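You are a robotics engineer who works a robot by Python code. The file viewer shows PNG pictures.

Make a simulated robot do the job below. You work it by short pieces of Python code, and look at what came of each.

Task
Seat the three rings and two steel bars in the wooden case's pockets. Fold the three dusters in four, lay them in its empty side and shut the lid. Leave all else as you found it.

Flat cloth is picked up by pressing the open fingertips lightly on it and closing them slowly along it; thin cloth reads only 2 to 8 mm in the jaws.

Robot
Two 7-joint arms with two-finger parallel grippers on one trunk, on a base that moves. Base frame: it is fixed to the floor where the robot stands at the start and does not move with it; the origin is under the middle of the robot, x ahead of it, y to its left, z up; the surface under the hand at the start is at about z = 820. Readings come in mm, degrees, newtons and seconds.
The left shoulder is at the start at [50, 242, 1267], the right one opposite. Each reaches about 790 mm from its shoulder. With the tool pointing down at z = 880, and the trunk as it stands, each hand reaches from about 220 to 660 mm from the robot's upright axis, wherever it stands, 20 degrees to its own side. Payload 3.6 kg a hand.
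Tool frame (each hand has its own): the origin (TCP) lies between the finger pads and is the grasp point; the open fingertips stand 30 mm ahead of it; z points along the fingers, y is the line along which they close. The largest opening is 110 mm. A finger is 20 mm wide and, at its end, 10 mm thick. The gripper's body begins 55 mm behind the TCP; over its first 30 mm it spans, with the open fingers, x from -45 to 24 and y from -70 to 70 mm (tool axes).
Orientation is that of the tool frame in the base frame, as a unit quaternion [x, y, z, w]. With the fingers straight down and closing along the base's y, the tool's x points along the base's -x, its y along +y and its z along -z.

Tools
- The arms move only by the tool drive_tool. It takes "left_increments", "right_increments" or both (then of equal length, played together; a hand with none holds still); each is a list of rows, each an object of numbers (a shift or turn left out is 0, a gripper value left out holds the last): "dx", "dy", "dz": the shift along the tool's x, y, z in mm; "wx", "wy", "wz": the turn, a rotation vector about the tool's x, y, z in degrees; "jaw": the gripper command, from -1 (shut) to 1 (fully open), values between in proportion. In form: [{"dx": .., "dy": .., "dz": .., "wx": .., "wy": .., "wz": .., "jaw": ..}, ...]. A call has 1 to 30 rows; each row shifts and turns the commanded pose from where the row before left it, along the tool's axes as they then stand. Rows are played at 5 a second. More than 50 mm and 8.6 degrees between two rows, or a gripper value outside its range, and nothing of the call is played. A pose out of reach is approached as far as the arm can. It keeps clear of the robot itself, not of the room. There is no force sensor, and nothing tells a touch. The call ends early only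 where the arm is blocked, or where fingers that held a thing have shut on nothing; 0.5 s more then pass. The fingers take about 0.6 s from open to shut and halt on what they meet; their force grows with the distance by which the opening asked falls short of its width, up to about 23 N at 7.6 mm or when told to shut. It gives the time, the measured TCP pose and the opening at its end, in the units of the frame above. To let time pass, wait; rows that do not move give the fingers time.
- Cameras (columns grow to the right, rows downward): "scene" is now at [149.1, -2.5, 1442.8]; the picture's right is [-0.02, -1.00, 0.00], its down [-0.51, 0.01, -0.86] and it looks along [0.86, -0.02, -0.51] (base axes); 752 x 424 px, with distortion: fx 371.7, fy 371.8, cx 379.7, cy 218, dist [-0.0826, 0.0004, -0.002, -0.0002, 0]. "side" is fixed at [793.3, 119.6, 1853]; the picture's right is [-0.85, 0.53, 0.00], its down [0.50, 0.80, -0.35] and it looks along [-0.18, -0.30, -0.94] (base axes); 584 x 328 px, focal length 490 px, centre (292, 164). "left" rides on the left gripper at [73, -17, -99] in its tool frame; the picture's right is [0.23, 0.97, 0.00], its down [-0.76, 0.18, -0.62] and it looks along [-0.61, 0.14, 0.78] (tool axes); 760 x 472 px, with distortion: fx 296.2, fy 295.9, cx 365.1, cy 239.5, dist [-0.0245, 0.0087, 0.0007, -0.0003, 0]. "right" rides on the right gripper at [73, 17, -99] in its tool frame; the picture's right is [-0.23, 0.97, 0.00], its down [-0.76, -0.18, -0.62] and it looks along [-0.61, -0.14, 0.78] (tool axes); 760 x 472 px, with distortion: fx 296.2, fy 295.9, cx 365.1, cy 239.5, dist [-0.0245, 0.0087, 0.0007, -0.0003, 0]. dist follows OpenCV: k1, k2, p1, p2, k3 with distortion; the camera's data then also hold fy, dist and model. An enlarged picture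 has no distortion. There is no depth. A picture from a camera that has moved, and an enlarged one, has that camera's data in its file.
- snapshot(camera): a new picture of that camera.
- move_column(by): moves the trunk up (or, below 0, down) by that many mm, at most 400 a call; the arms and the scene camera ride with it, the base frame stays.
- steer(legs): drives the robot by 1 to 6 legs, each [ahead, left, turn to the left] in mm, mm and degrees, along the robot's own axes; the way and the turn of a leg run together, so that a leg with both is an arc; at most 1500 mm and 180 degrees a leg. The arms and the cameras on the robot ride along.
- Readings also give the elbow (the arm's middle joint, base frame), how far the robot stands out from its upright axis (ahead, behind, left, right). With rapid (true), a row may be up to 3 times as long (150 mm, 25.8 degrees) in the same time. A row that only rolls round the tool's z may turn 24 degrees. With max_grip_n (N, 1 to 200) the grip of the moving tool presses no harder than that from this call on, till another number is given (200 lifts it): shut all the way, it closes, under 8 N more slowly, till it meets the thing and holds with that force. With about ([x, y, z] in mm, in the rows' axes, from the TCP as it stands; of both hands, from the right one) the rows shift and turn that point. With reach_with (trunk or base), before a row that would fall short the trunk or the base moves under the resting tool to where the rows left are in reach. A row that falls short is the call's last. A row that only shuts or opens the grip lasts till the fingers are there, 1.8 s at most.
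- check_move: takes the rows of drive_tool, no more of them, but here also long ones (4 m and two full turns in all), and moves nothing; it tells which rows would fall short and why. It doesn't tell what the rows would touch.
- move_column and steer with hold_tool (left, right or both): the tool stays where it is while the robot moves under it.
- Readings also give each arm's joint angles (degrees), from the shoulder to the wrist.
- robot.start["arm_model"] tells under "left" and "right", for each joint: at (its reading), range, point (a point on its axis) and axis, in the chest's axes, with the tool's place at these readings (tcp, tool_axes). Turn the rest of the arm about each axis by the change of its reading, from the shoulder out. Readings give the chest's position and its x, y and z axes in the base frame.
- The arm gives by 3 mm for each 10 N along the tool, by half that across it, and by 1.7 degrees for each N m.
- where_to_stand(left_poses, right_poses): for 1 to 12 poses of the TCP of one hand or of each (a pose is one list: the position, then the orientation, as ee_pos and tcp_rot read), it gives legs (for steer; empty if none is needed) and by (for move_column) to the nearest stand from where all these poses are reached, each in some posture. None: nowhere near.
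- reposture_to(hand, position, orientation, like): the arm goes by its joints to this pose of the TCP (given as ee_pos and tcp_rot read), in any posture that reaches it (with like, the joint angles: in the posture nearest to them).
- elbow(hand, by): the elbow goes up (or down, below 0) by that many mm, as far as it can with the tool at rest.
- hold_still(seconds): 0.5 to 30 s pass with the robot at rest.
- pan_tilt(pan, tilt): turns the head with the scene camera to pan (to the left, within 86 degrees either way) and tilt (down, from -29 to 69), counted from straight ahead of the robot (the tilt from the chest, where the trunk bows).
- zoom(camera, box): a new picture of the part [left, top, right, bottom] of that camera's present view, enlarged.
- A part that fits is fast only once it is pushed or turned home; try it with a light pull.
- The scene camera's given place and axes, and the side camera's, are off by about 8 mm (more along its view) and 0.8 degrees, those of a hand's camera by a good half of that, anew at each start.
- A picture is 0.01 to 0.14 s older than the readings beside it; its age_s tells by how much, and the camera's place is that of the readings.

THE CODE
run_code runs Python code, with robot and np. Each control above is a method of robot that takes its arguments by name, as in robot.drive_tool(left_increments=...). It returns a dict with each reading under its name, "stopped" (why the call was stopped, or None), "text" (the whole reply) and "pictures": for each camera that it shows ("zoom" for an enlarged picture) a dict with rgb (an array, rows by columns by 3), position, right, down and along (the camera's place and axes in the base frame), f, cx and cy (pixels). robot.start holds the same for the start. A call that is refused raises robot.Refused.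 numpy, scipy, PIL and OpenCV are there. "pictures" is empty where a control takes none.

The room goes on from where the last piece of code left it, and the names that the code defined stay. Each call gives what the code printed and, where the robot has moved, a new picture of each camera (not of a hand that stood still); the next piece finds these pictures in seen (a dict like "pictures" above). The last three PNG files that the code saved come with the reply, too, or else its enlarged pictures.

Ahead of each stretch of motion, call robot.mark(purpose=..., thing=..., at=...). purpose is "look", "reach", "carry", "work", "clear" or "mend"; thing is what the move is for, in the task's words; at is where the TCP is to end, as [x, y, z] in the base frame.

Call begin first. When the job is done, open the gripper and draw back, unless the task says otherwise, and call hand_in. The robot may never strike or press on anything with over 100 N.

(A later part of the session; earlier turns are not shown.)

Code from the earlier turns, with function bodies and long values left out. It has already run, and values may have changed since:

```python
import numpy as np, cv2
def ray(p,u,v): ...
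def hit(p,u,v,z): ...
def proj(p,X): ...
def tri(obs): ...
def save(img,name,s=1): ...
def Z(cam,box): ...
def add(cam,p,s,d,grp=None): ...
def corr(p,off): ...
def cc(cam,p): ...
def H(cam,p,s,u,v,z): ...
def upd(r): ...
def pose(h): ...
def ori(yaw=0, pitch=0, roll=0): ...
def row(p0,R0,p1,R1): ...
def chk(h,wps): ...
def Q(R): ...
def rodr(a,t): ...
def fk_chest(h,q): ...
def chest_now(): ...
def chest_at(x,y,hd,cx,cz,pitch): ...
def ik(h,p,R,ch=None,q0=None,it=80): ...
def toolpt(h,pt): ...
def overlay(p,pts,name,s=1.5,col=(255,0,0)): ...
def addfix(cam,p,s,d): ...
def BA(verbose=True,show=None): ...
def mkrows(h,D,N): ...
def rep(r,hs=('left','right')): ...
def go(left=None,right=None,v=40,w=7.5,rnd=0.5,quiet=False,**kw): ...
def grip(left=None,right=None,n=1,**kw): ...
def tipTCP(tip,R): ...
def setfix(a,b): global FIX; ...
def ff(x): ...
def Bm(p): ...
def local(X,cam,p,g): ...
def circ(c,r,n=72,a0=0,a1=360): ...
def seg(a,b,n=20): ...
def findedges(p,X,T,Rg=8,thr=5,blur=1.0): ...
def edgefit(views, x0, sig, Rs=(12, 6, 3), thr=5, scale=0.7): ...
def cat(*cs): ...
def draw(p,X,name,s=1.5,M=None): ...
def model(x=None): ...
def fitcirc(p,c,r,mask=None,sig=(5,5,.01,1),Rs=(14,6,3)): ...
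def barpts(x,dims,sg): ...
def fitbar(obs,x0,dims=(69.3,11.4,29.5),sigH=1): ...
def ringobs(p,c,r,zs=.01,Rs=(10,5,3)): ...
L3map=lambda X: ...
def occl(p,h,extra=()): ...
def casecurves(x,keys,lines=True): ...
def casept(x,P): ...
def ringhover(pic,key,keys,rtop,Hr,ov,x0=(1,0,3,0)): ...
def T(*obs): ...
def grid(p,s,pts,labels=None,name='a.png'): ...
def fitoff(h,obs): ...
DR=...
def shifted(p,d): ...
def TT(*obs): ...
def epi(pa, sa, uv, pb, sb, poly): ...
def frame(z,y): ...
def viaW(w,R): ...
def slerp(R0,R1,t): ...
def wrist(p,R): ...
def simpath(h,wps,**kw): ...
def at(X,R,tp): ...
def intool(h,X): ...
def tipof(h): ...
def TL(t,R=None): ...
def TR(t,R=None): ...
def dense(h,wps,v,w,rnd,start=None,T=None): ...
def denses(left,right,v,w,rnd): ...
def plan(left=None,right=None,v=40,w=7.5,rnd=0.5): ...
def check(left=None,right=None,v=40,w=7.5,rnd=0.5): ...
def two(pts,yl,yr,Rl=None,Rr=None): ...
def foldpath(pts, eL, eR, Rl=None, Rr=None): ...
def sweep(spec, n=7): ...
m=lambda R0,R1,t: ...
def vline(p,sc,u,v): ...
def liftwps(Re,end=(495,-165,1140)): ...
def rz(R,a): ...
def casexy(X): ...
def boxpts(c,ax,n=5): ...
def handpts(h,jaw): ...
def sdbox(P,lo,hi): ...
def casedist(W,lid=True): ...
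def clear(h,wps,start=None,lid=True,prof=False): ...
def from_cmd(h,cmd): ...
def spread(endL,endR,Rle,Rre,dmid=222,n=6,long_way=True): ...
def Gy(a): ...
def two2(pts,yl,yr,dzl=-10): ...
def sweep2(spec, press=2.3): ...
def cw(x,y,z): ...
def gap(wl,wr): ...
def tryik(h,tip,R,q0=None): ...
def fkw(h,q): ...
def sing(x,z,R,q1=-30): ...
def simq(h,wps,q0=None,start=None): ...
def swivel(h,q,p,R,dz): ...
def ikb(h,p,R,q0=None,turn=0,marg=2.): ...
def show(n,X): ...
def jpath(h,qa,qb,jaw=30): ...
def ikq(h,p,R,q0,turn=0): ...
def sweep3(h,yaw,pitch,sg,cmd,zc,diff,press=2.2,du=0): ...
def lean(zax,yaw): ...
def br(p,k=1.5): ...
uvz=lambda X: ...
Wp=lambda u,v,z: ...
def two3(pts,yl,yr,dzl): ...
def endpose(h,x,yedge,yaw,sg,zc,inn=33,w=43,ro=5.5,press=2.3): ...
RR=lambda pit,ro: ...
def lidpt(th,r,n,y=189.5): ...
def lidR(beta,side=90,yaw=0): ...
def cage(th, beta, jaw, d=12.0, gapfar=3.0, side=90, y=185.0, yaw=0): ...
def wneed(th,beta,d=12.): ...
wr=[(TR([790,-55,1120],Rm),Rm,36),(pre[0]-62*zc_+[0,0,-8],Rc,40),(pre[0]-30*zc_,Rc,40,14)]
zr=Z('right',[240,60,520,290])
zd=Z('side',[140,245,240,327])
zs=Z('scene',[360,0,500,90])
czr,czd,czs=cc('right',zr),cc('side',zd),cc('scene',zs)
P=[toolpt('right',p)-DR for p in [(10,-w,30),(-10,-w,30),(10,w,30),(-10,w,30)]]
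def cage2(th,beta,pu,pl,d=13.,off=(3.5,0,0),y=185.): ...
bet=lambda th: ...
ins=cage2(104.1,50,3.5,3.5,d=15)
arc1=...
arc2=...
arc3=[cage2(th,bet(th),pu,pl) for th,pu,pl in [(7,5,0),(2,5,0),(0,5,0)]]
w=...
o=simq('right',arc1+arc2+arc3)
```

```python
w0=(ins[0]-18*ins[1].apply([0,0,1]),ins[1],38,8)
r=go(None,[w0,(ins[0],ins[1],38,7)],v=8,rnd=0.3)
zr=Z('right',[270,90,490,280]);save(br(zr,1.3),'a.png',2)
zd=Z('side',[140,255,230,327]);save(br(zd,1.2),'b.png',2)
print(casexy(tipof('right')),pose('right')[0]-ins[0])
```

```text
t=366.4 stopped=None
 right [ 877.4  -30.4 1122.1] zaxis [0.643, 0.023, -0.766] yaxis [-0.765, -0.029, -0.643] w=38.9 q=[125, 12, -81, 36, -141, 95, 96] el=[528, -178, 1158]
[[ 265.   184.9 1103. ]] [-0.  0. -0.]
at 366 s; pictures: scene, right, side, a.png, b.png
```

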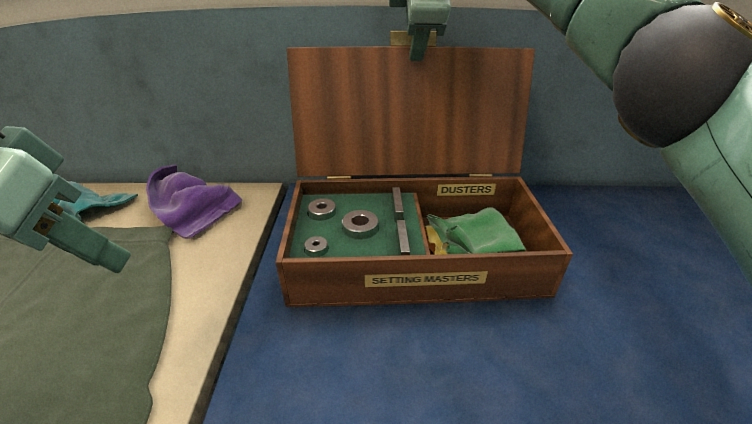

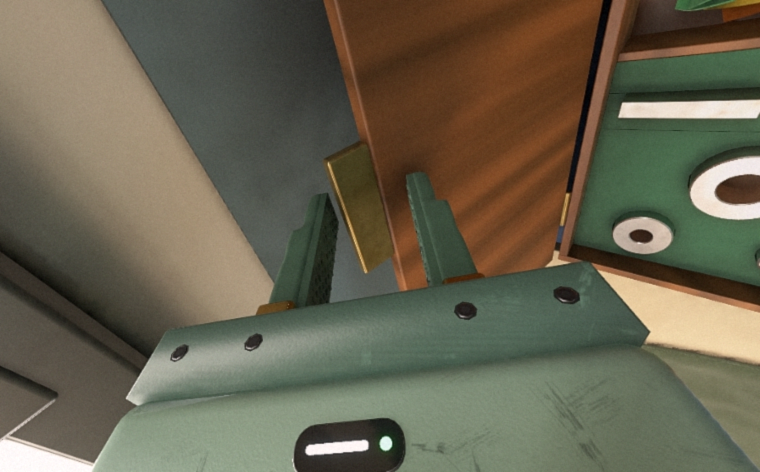

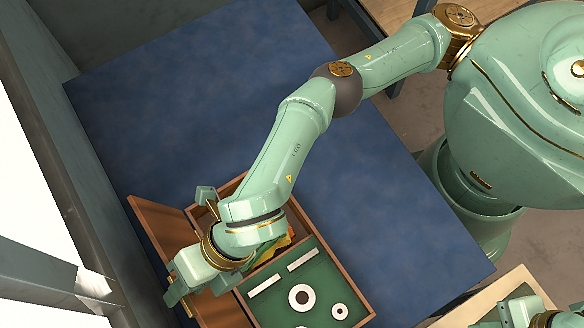

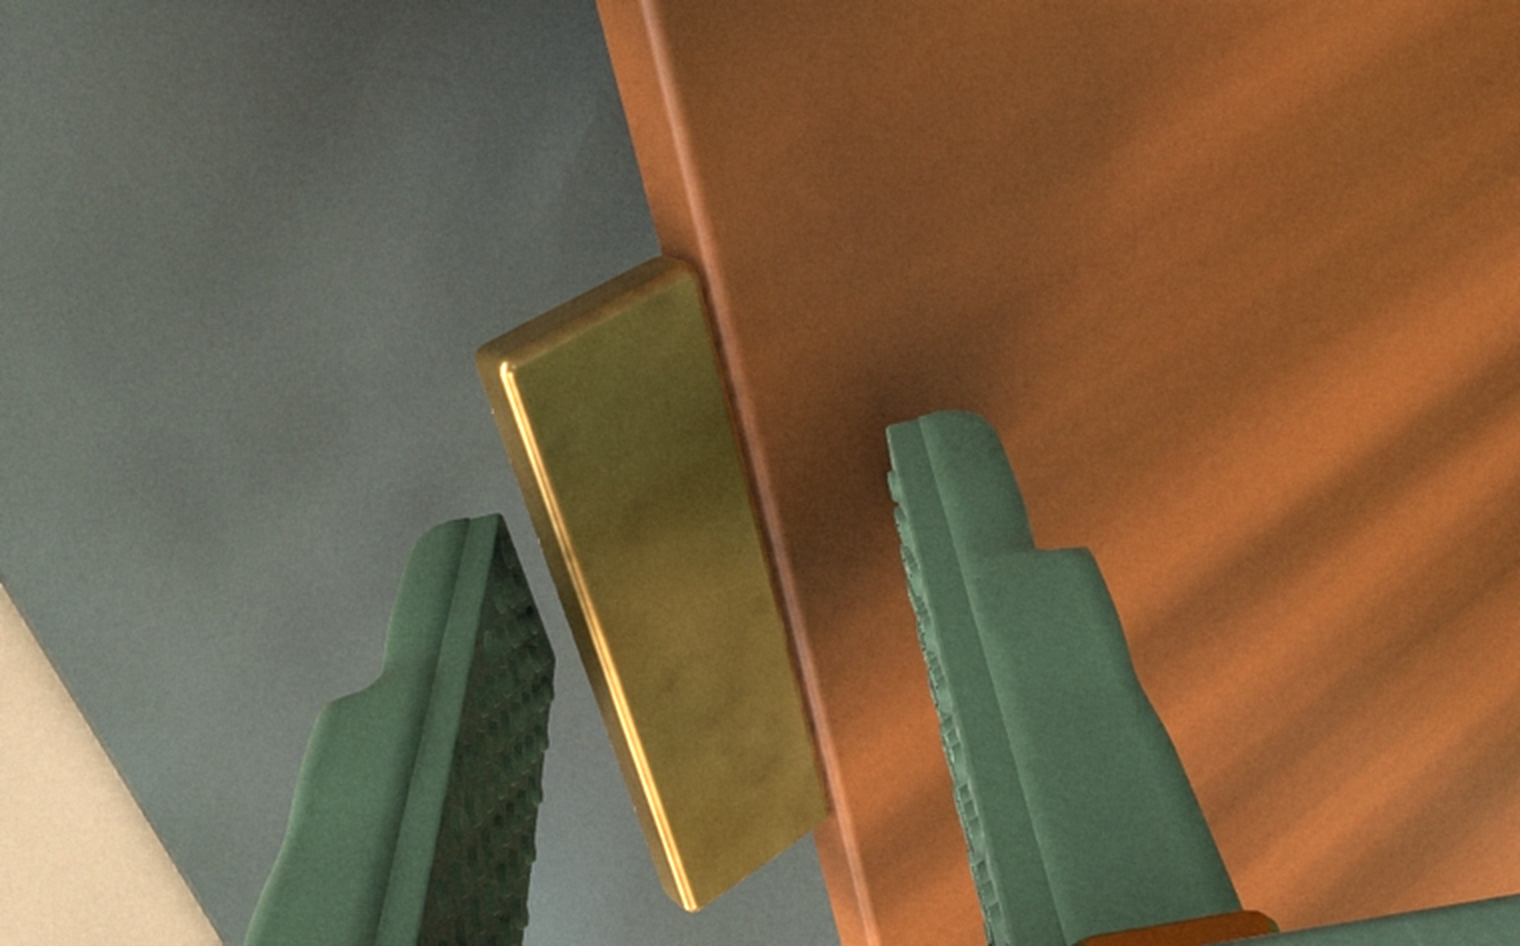

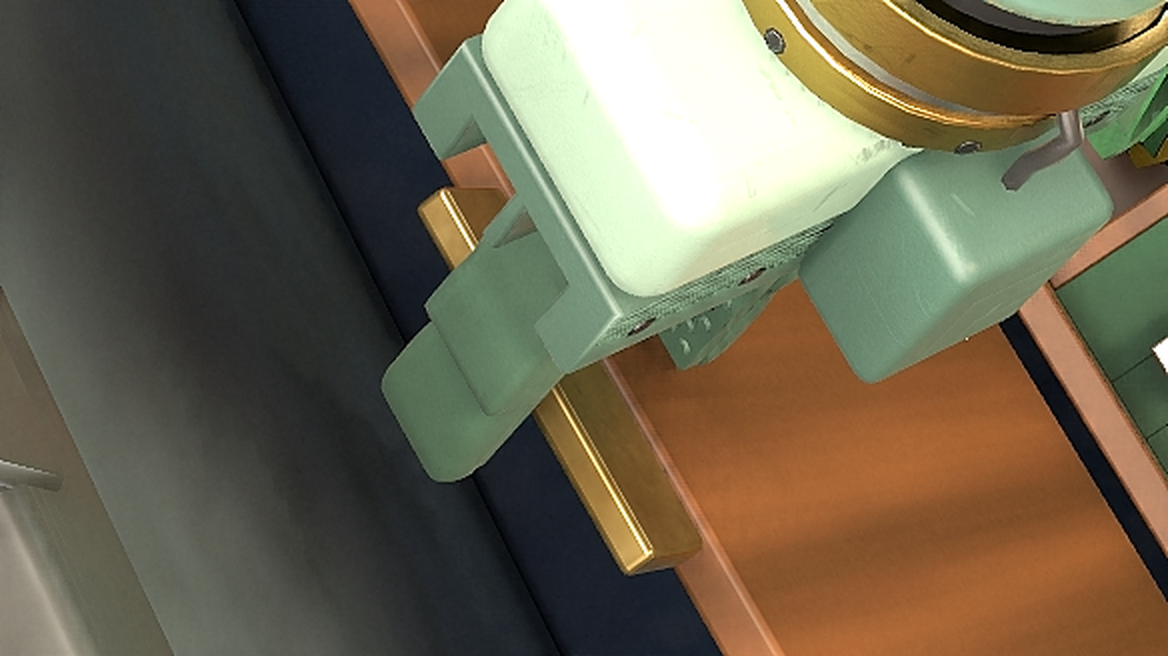

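```python
arc1=[cage2(th,bet(th),pu,pl,d=dd)+(7,) for th,pu,pl,dd in [(102.5,0,7,16),(97,0,7,15),(91,1,6,14),(84,3,4,13),(76,5,1.5,13)]]
robot.mark(purpose='work',thing="the case's lid",at=[float(v) for v in arc3[-1][0]])
r=go(None,arc1,v=8,rnd=0.4)
zr=Z('right',[270,90,490,280]);save(br(zr,1.3),'a.png',2)
zd=Z('side',[140,150,400,327]);save(br(zd,1.2),'b.png',2)
print(casexy(tipof('right')),pose('right')[0]-arc1[-1][0])
z=Z('side',[240,145,290,185]);save(br(z,1.2),'c.png',2);print((proj(cc('side',z),[cw(0,0,905)])*2).round())
```

```text
t=370.2 stopped=None
 right [ 775.9  -34.1 1134.2] zaxis [0.627, 0.023, -0.779] yaxis [-0.778, -0.023, -0.627] w=20.0 q=[130, 28, -84, 76, -143, 111, 110] el=[519, -268, 1171]
[[ 163.   184.8 1114.7]] [-0.6 -0.1  0.4]
[[620. 221.]]
at 370 s; pictures: scene, right, side, a.png, b.png, c.png
```

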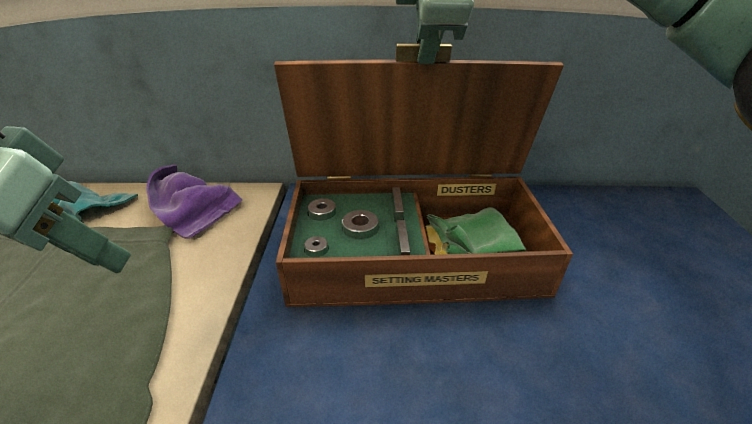

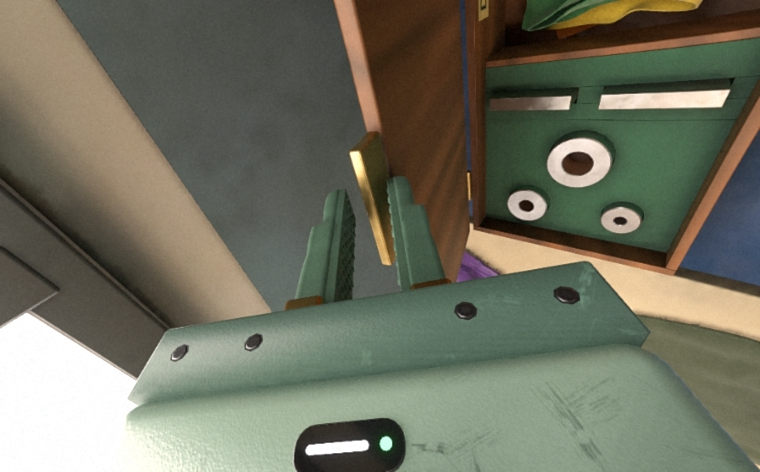

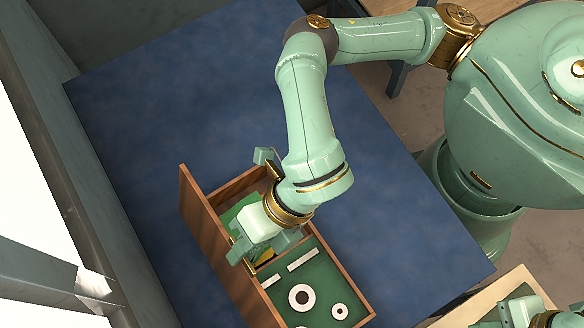

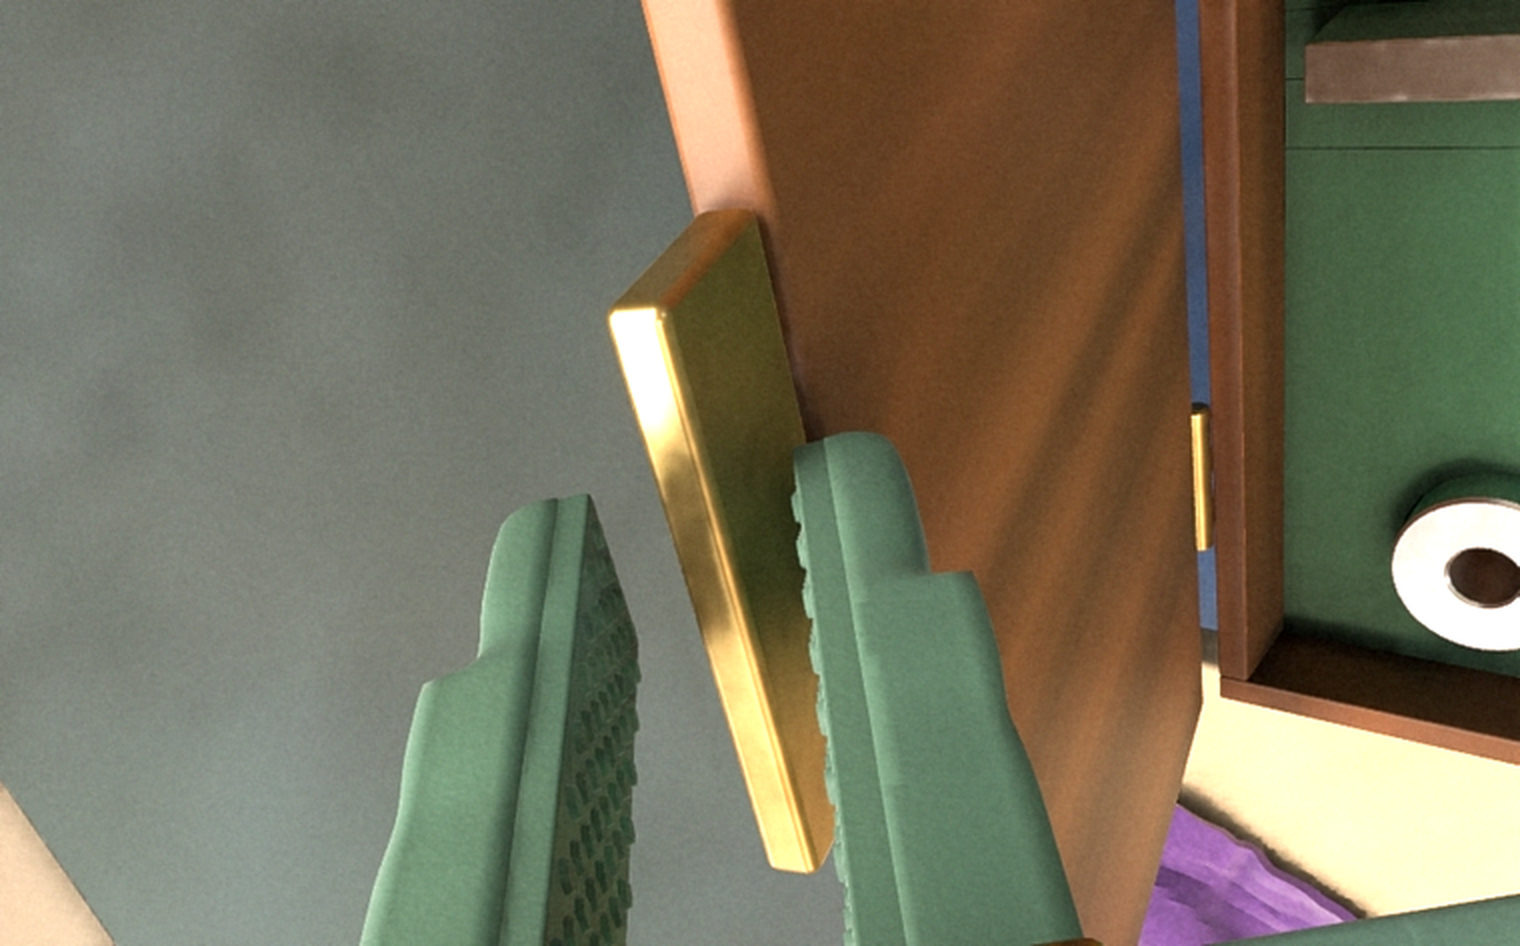

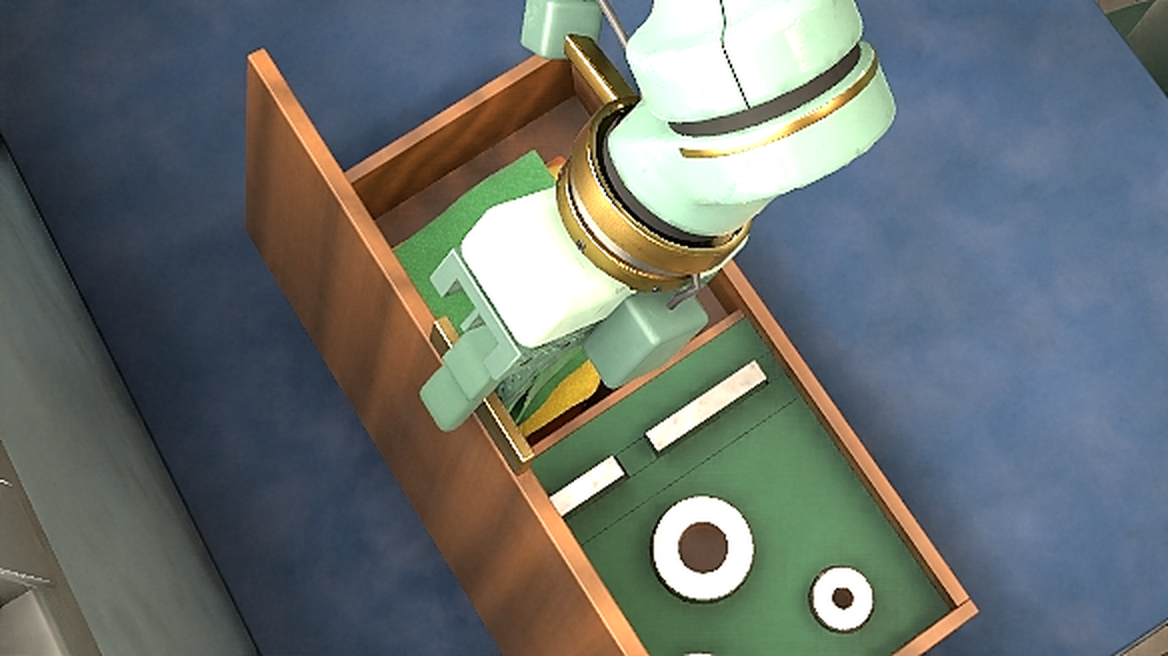

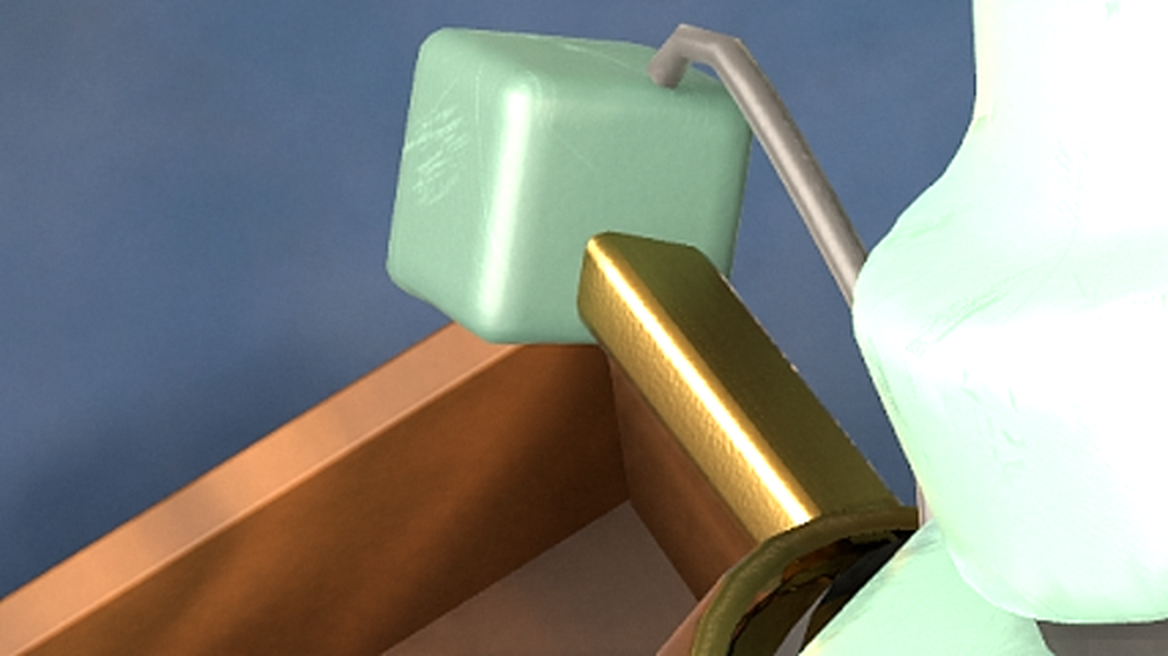

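```python
def cagej(th,jaw,d=14.):
    need=cage2(th,bet(th),0,0,d=d)[2];j=max(jaw,need+5);return cage2(th,bet(th),j-need,0,d=d)
arc2=[cagej(th,20) for th in (68,60,52,44,36,28,20,14,9)]
print([round(w[2],1) for w in arc2]);a=clear('right',arc2,lid=False)
if a>10:
    r=go(None,arc2,v=14,rnd=0.4)
    zr=Z('right',[270,90,490,280]);save(br(zr,1.3),'a.png',2)
    zd=Z('side',[260,190,380,290]);save(br(zd,1.2),'b.png',2)
    zs=Z('scene',[265,170,585,320]);save(br(zs,1.4),'c.png',2)
    print(casexy(tipof('right')),pose('right')[0]-arc2[-1][0])
```

```text
[20.0, 20.0, 20.0, 20.0, 20.0, 20.0, 20.5, 24.9, 27.8]
right clearance [case, table] {'cam': [146.5, 195.7], 'body': [111.9, 157.8], 'wrist': [177.8, 218.8], 'fingers': [27.8, 107.1]}
t=374.6 stopped=None
 right [616.8 -40.2 961.9] zaxis [0.576, 0.021, -0.817] yaxis [-0.816, -0.029, -0.577] w=27.4 q=[116, 42, -87, 126, -154, 119, 143] el=[519, -333, 1095]
[[  2.2 184.2 941.3]] [-0.9 -0.7 -0.1]
at 375 s; pictures: scene, right, side, a.png, b.png, c.png
```

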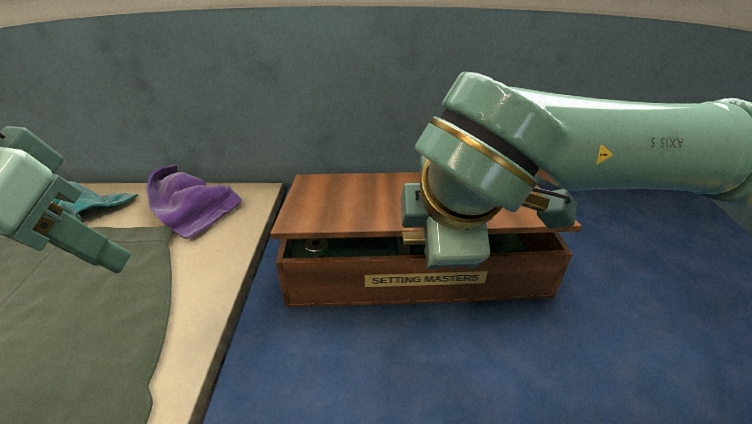

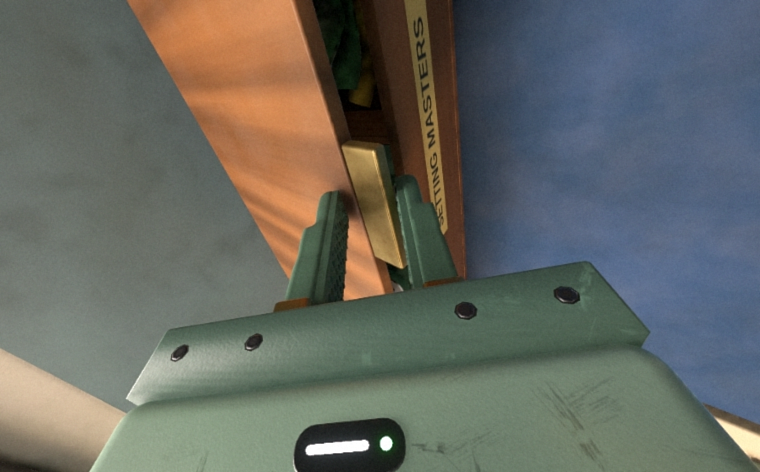

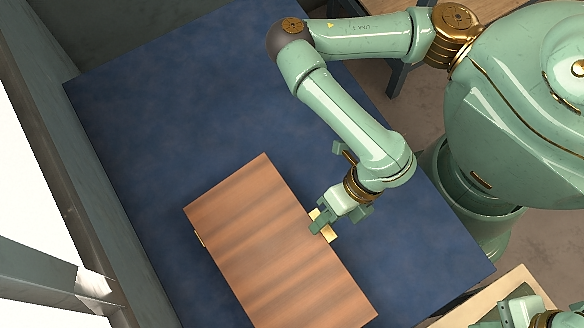

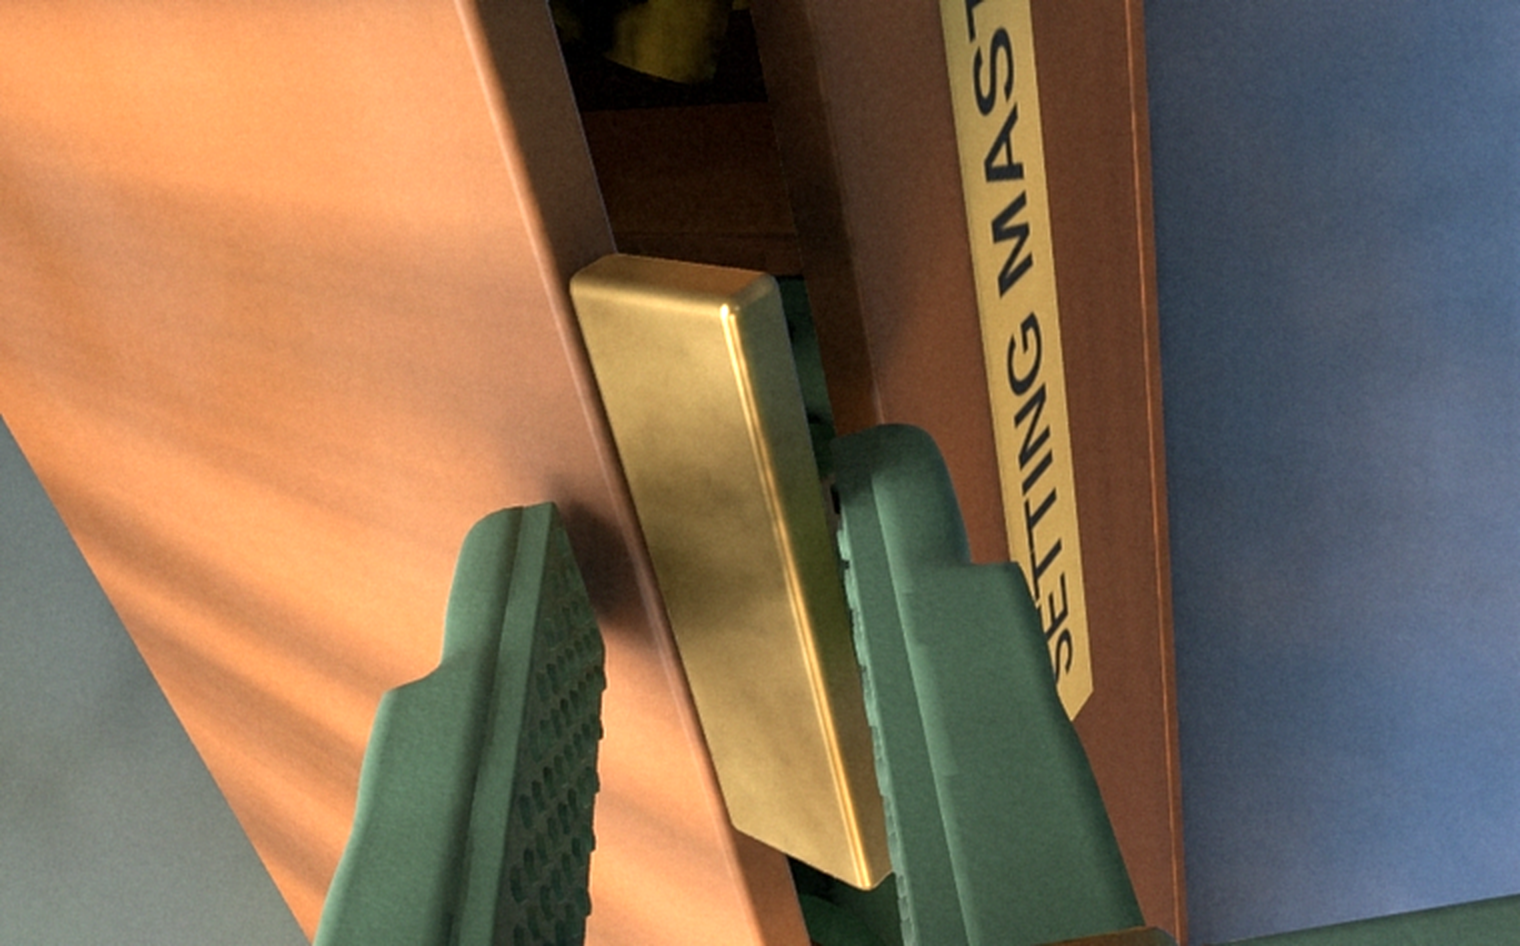

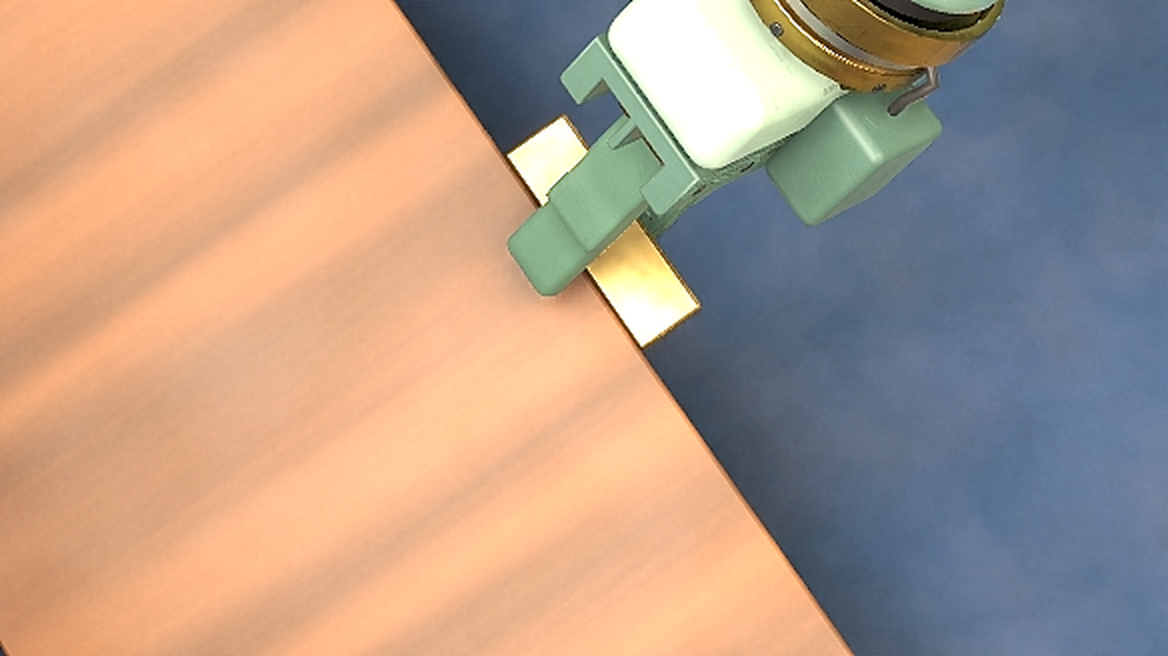

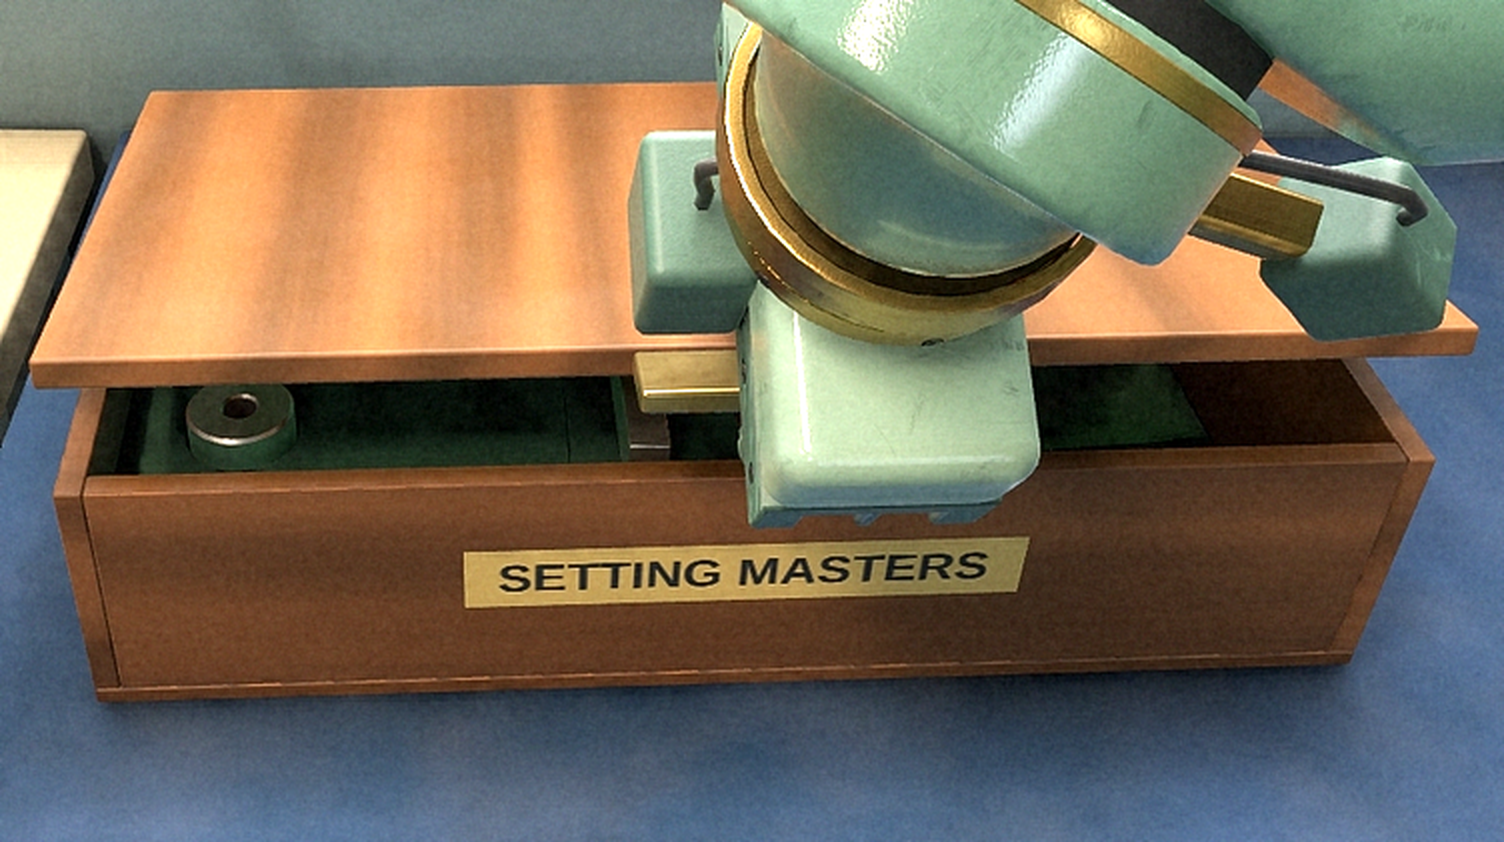

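```python
arc3=[cagej(4,20)+(6,),cagej(0,20)+(4,),cage2(0,bet(0),4,6,d=14)+(3,)]
print([round(w[2],1) for w in arc3]);a=clear('right',arc3,lid=False);print(simq('right',arc3)[-1].round())
if a>6:
    r=go(None,arc3,v=6,rnd=0.4)
    zr=Z('right',[270,20,490,280]);save(br(zr,1.3),'a.png',2)
    zl=Z('left',[30,110,370,290]);save(br(zl,1.3),'b.png',2)
    zs=Z('scene',[265,170,585,320]);save(br(zs,1.4),'c.png',2)
    print(casexy(tipof('right')),pose('right')[0]-arc3[-1][0])
```

```text
[31.2, 34.5, 39.5]
right clearance [case, table] {'cam': [119.8, 161.4], 'body': [85.2, 123.4], 'wrist': [151.2, 184.7], 'fingers': [11.0, 68.9]}
[ 111.   42.  -89.  127. -159.  116.  146.    0.  521. -332. 1075.]
t=376.8 stopped=None
 right [616.2 -39.3 927.8] zaxis [0.573, 0.02, -0.819] yaxis [-0.819, -0.031, -0.573] w=38.9 q=[111, 42, -89, 127, -158, 116, 146] el=[521, -332, 1075]
[[  1.5 185.1 907.1]] [1.6 0.3 0.7]
at 377 s; pictures: scene, right, side, a.png, b.png, c.png
```

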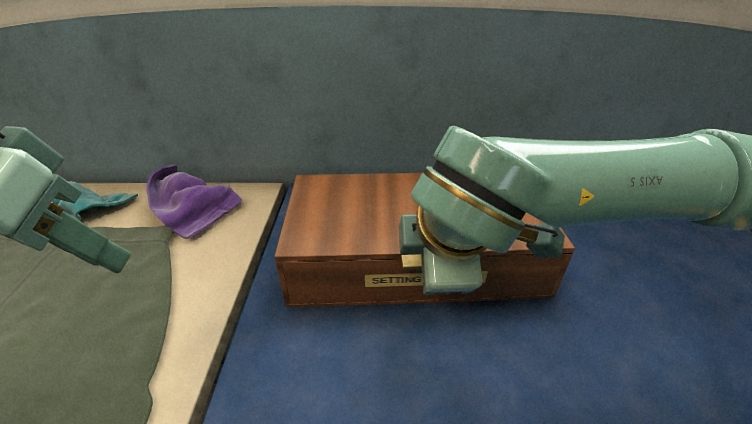

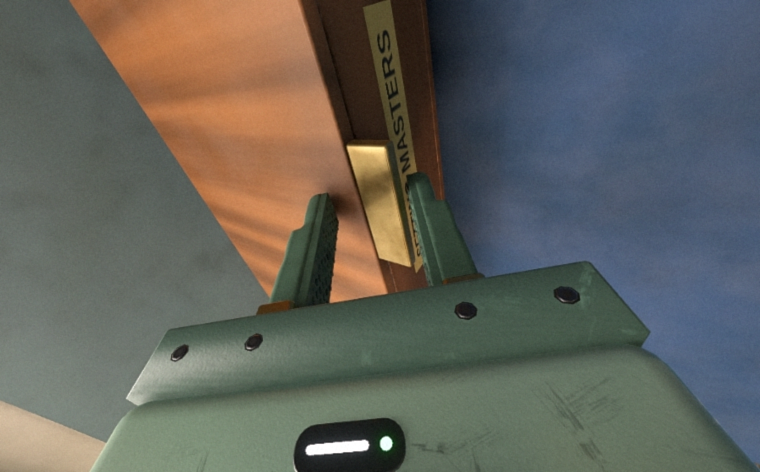

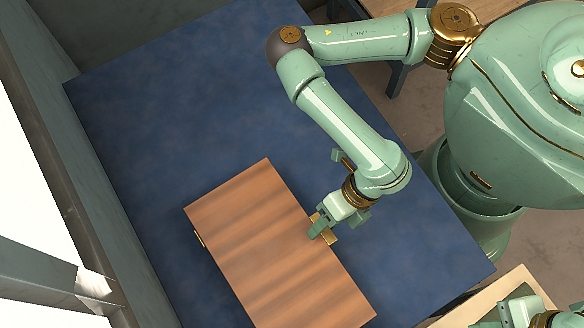

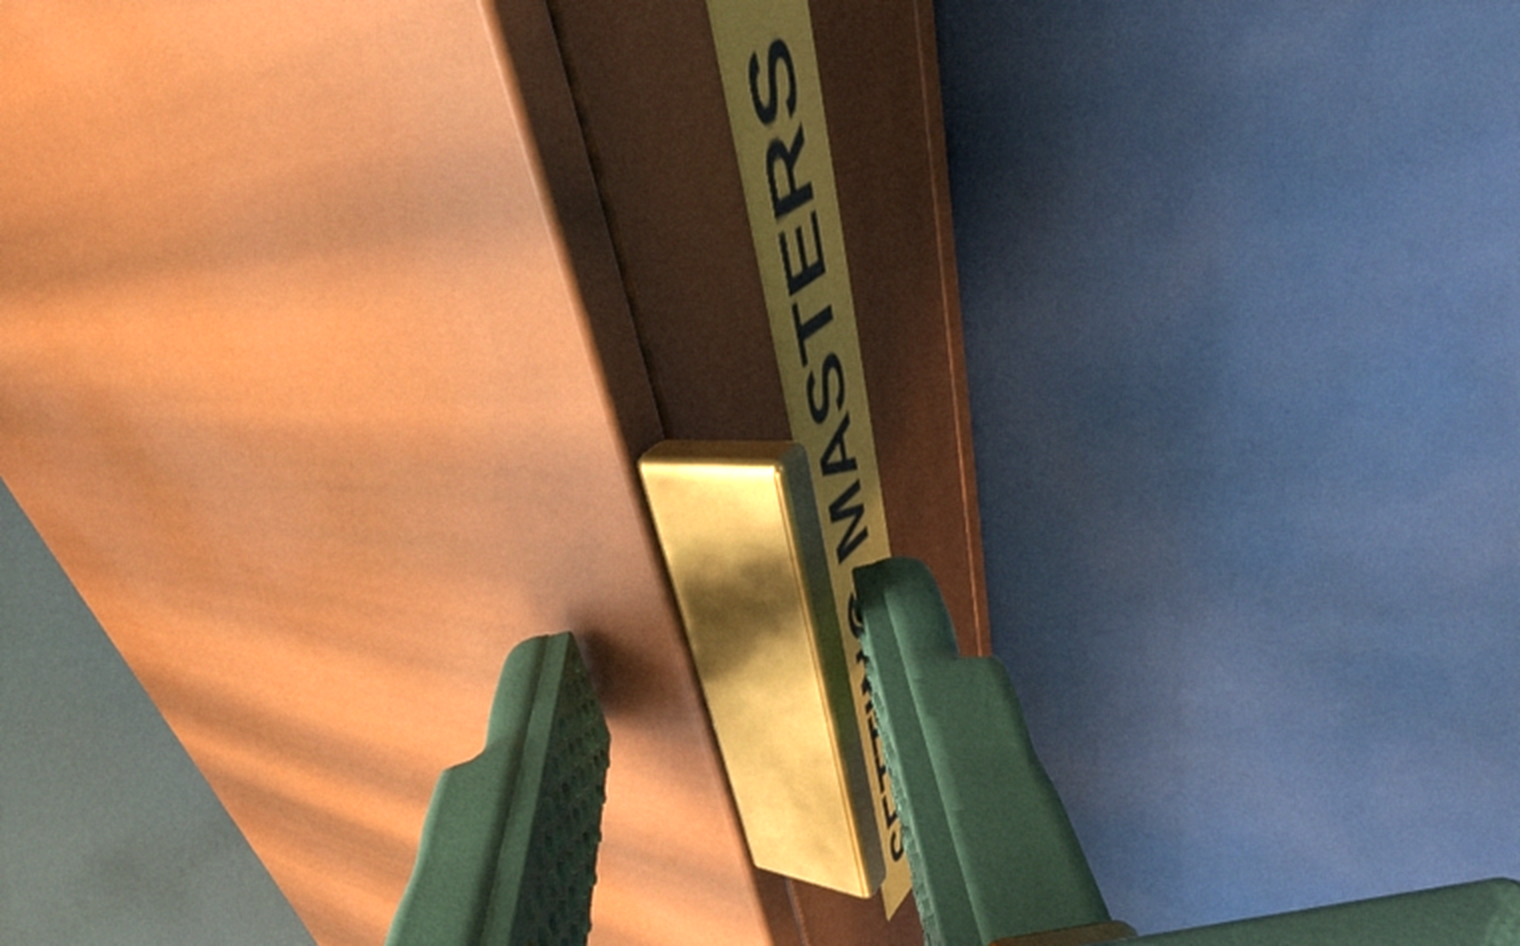

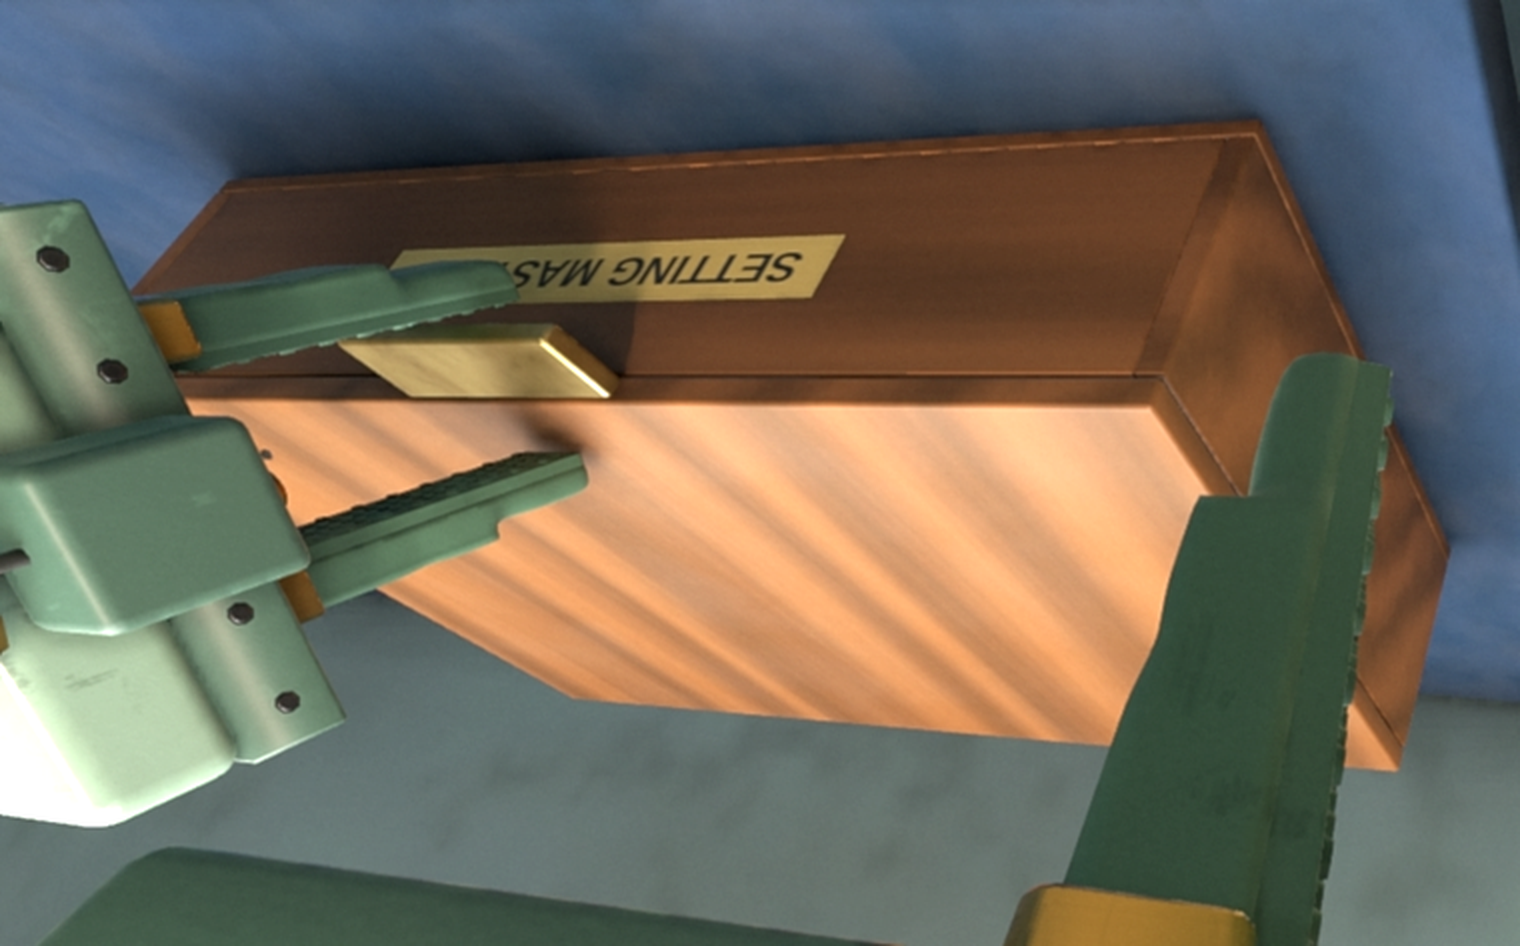

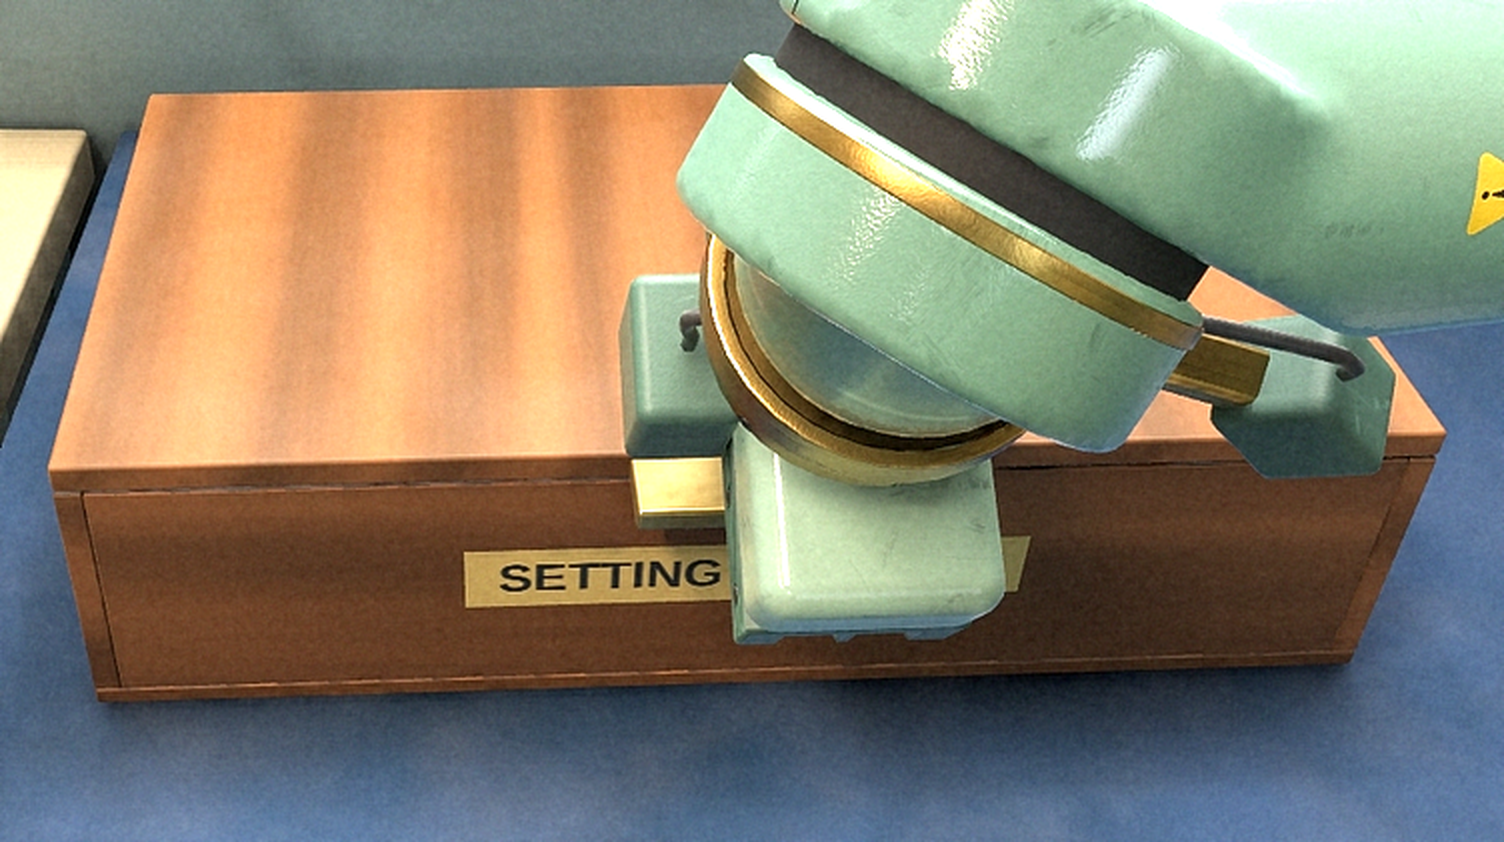

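```python
p,R=pose('right');zt_=R.apply([0,0,1]);up=-R.apply([0,1,0])
Re=lidR(72,90,0)
wr=[(p-26*zt_-3*up,R,46,9),(p-55*zt_-3*up+[0,-12,4],slerp(R,Re,.3),50,20),(TR([575,-130,1020],Re),Re,55)]
o=simq('right',wr);print(o[::8].round(),o[:,7].max());a=clear('right',wr,lid=False);c=check(None,wr,v=28)
if a>6 and c and o[:,7].max()<2:
    robot.mark(purpose='clear',thing="the case's lid",at=[float(v) for v in wr[-1][0]])
    r=go(None,wr,v=28,rnd=0.4)
    upd(robot.hold_still(seconds=1.0))
    zl=Z('left',[30,110,370,290]);save(br(zl,1.3),'b.png',2)
    zs=Z('scene',[265,165,585,320]);save(br(zs,1.4),'c.png',2)
    zd=Z('side',[130,130,430,327]);save(br(zd,1.1),'a.png',2)
```

```text
[[ 111.   42.  -89.  127. -159.  116.  146.    0.  522. -332. 1075.]
 [ 112.   42.  -89.  128. -158.  117.  146.    0.  521. -332. 1078.]
 [ 114.   42.  -87.  130. -156.  120.  146.    0.  520. -332. 1088.]
 [ 118.   44.  -83.  130. -147.  123.  141.    0.  511. -346. 1104.]
 [ 124.   53.  -78.  127. -132.  129.  128.    0.  481. -389. 1125.]] 0.019401464084381516
right clearance [case, table] {'cam': [119.4, 162.2], 'body': [84.9, 124.1], 'wrist': [150.8, 185.4], 'fingers': [14.6, 69.5]}
11 rows: every row is in reach
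t=379.4 stopped=None
 right [ 560.3 -127.4 1045. ] zaxis [0.307, 0.011, -0.952] yaxis [-0.951, -0.034, -0.307] w=54.0 q=[127, 56, -77, 126, -129, 132, 123] el=[469, -401, 1130]
at 380 s; pictures: scene, right, side, b.png, c.png, a.png
```

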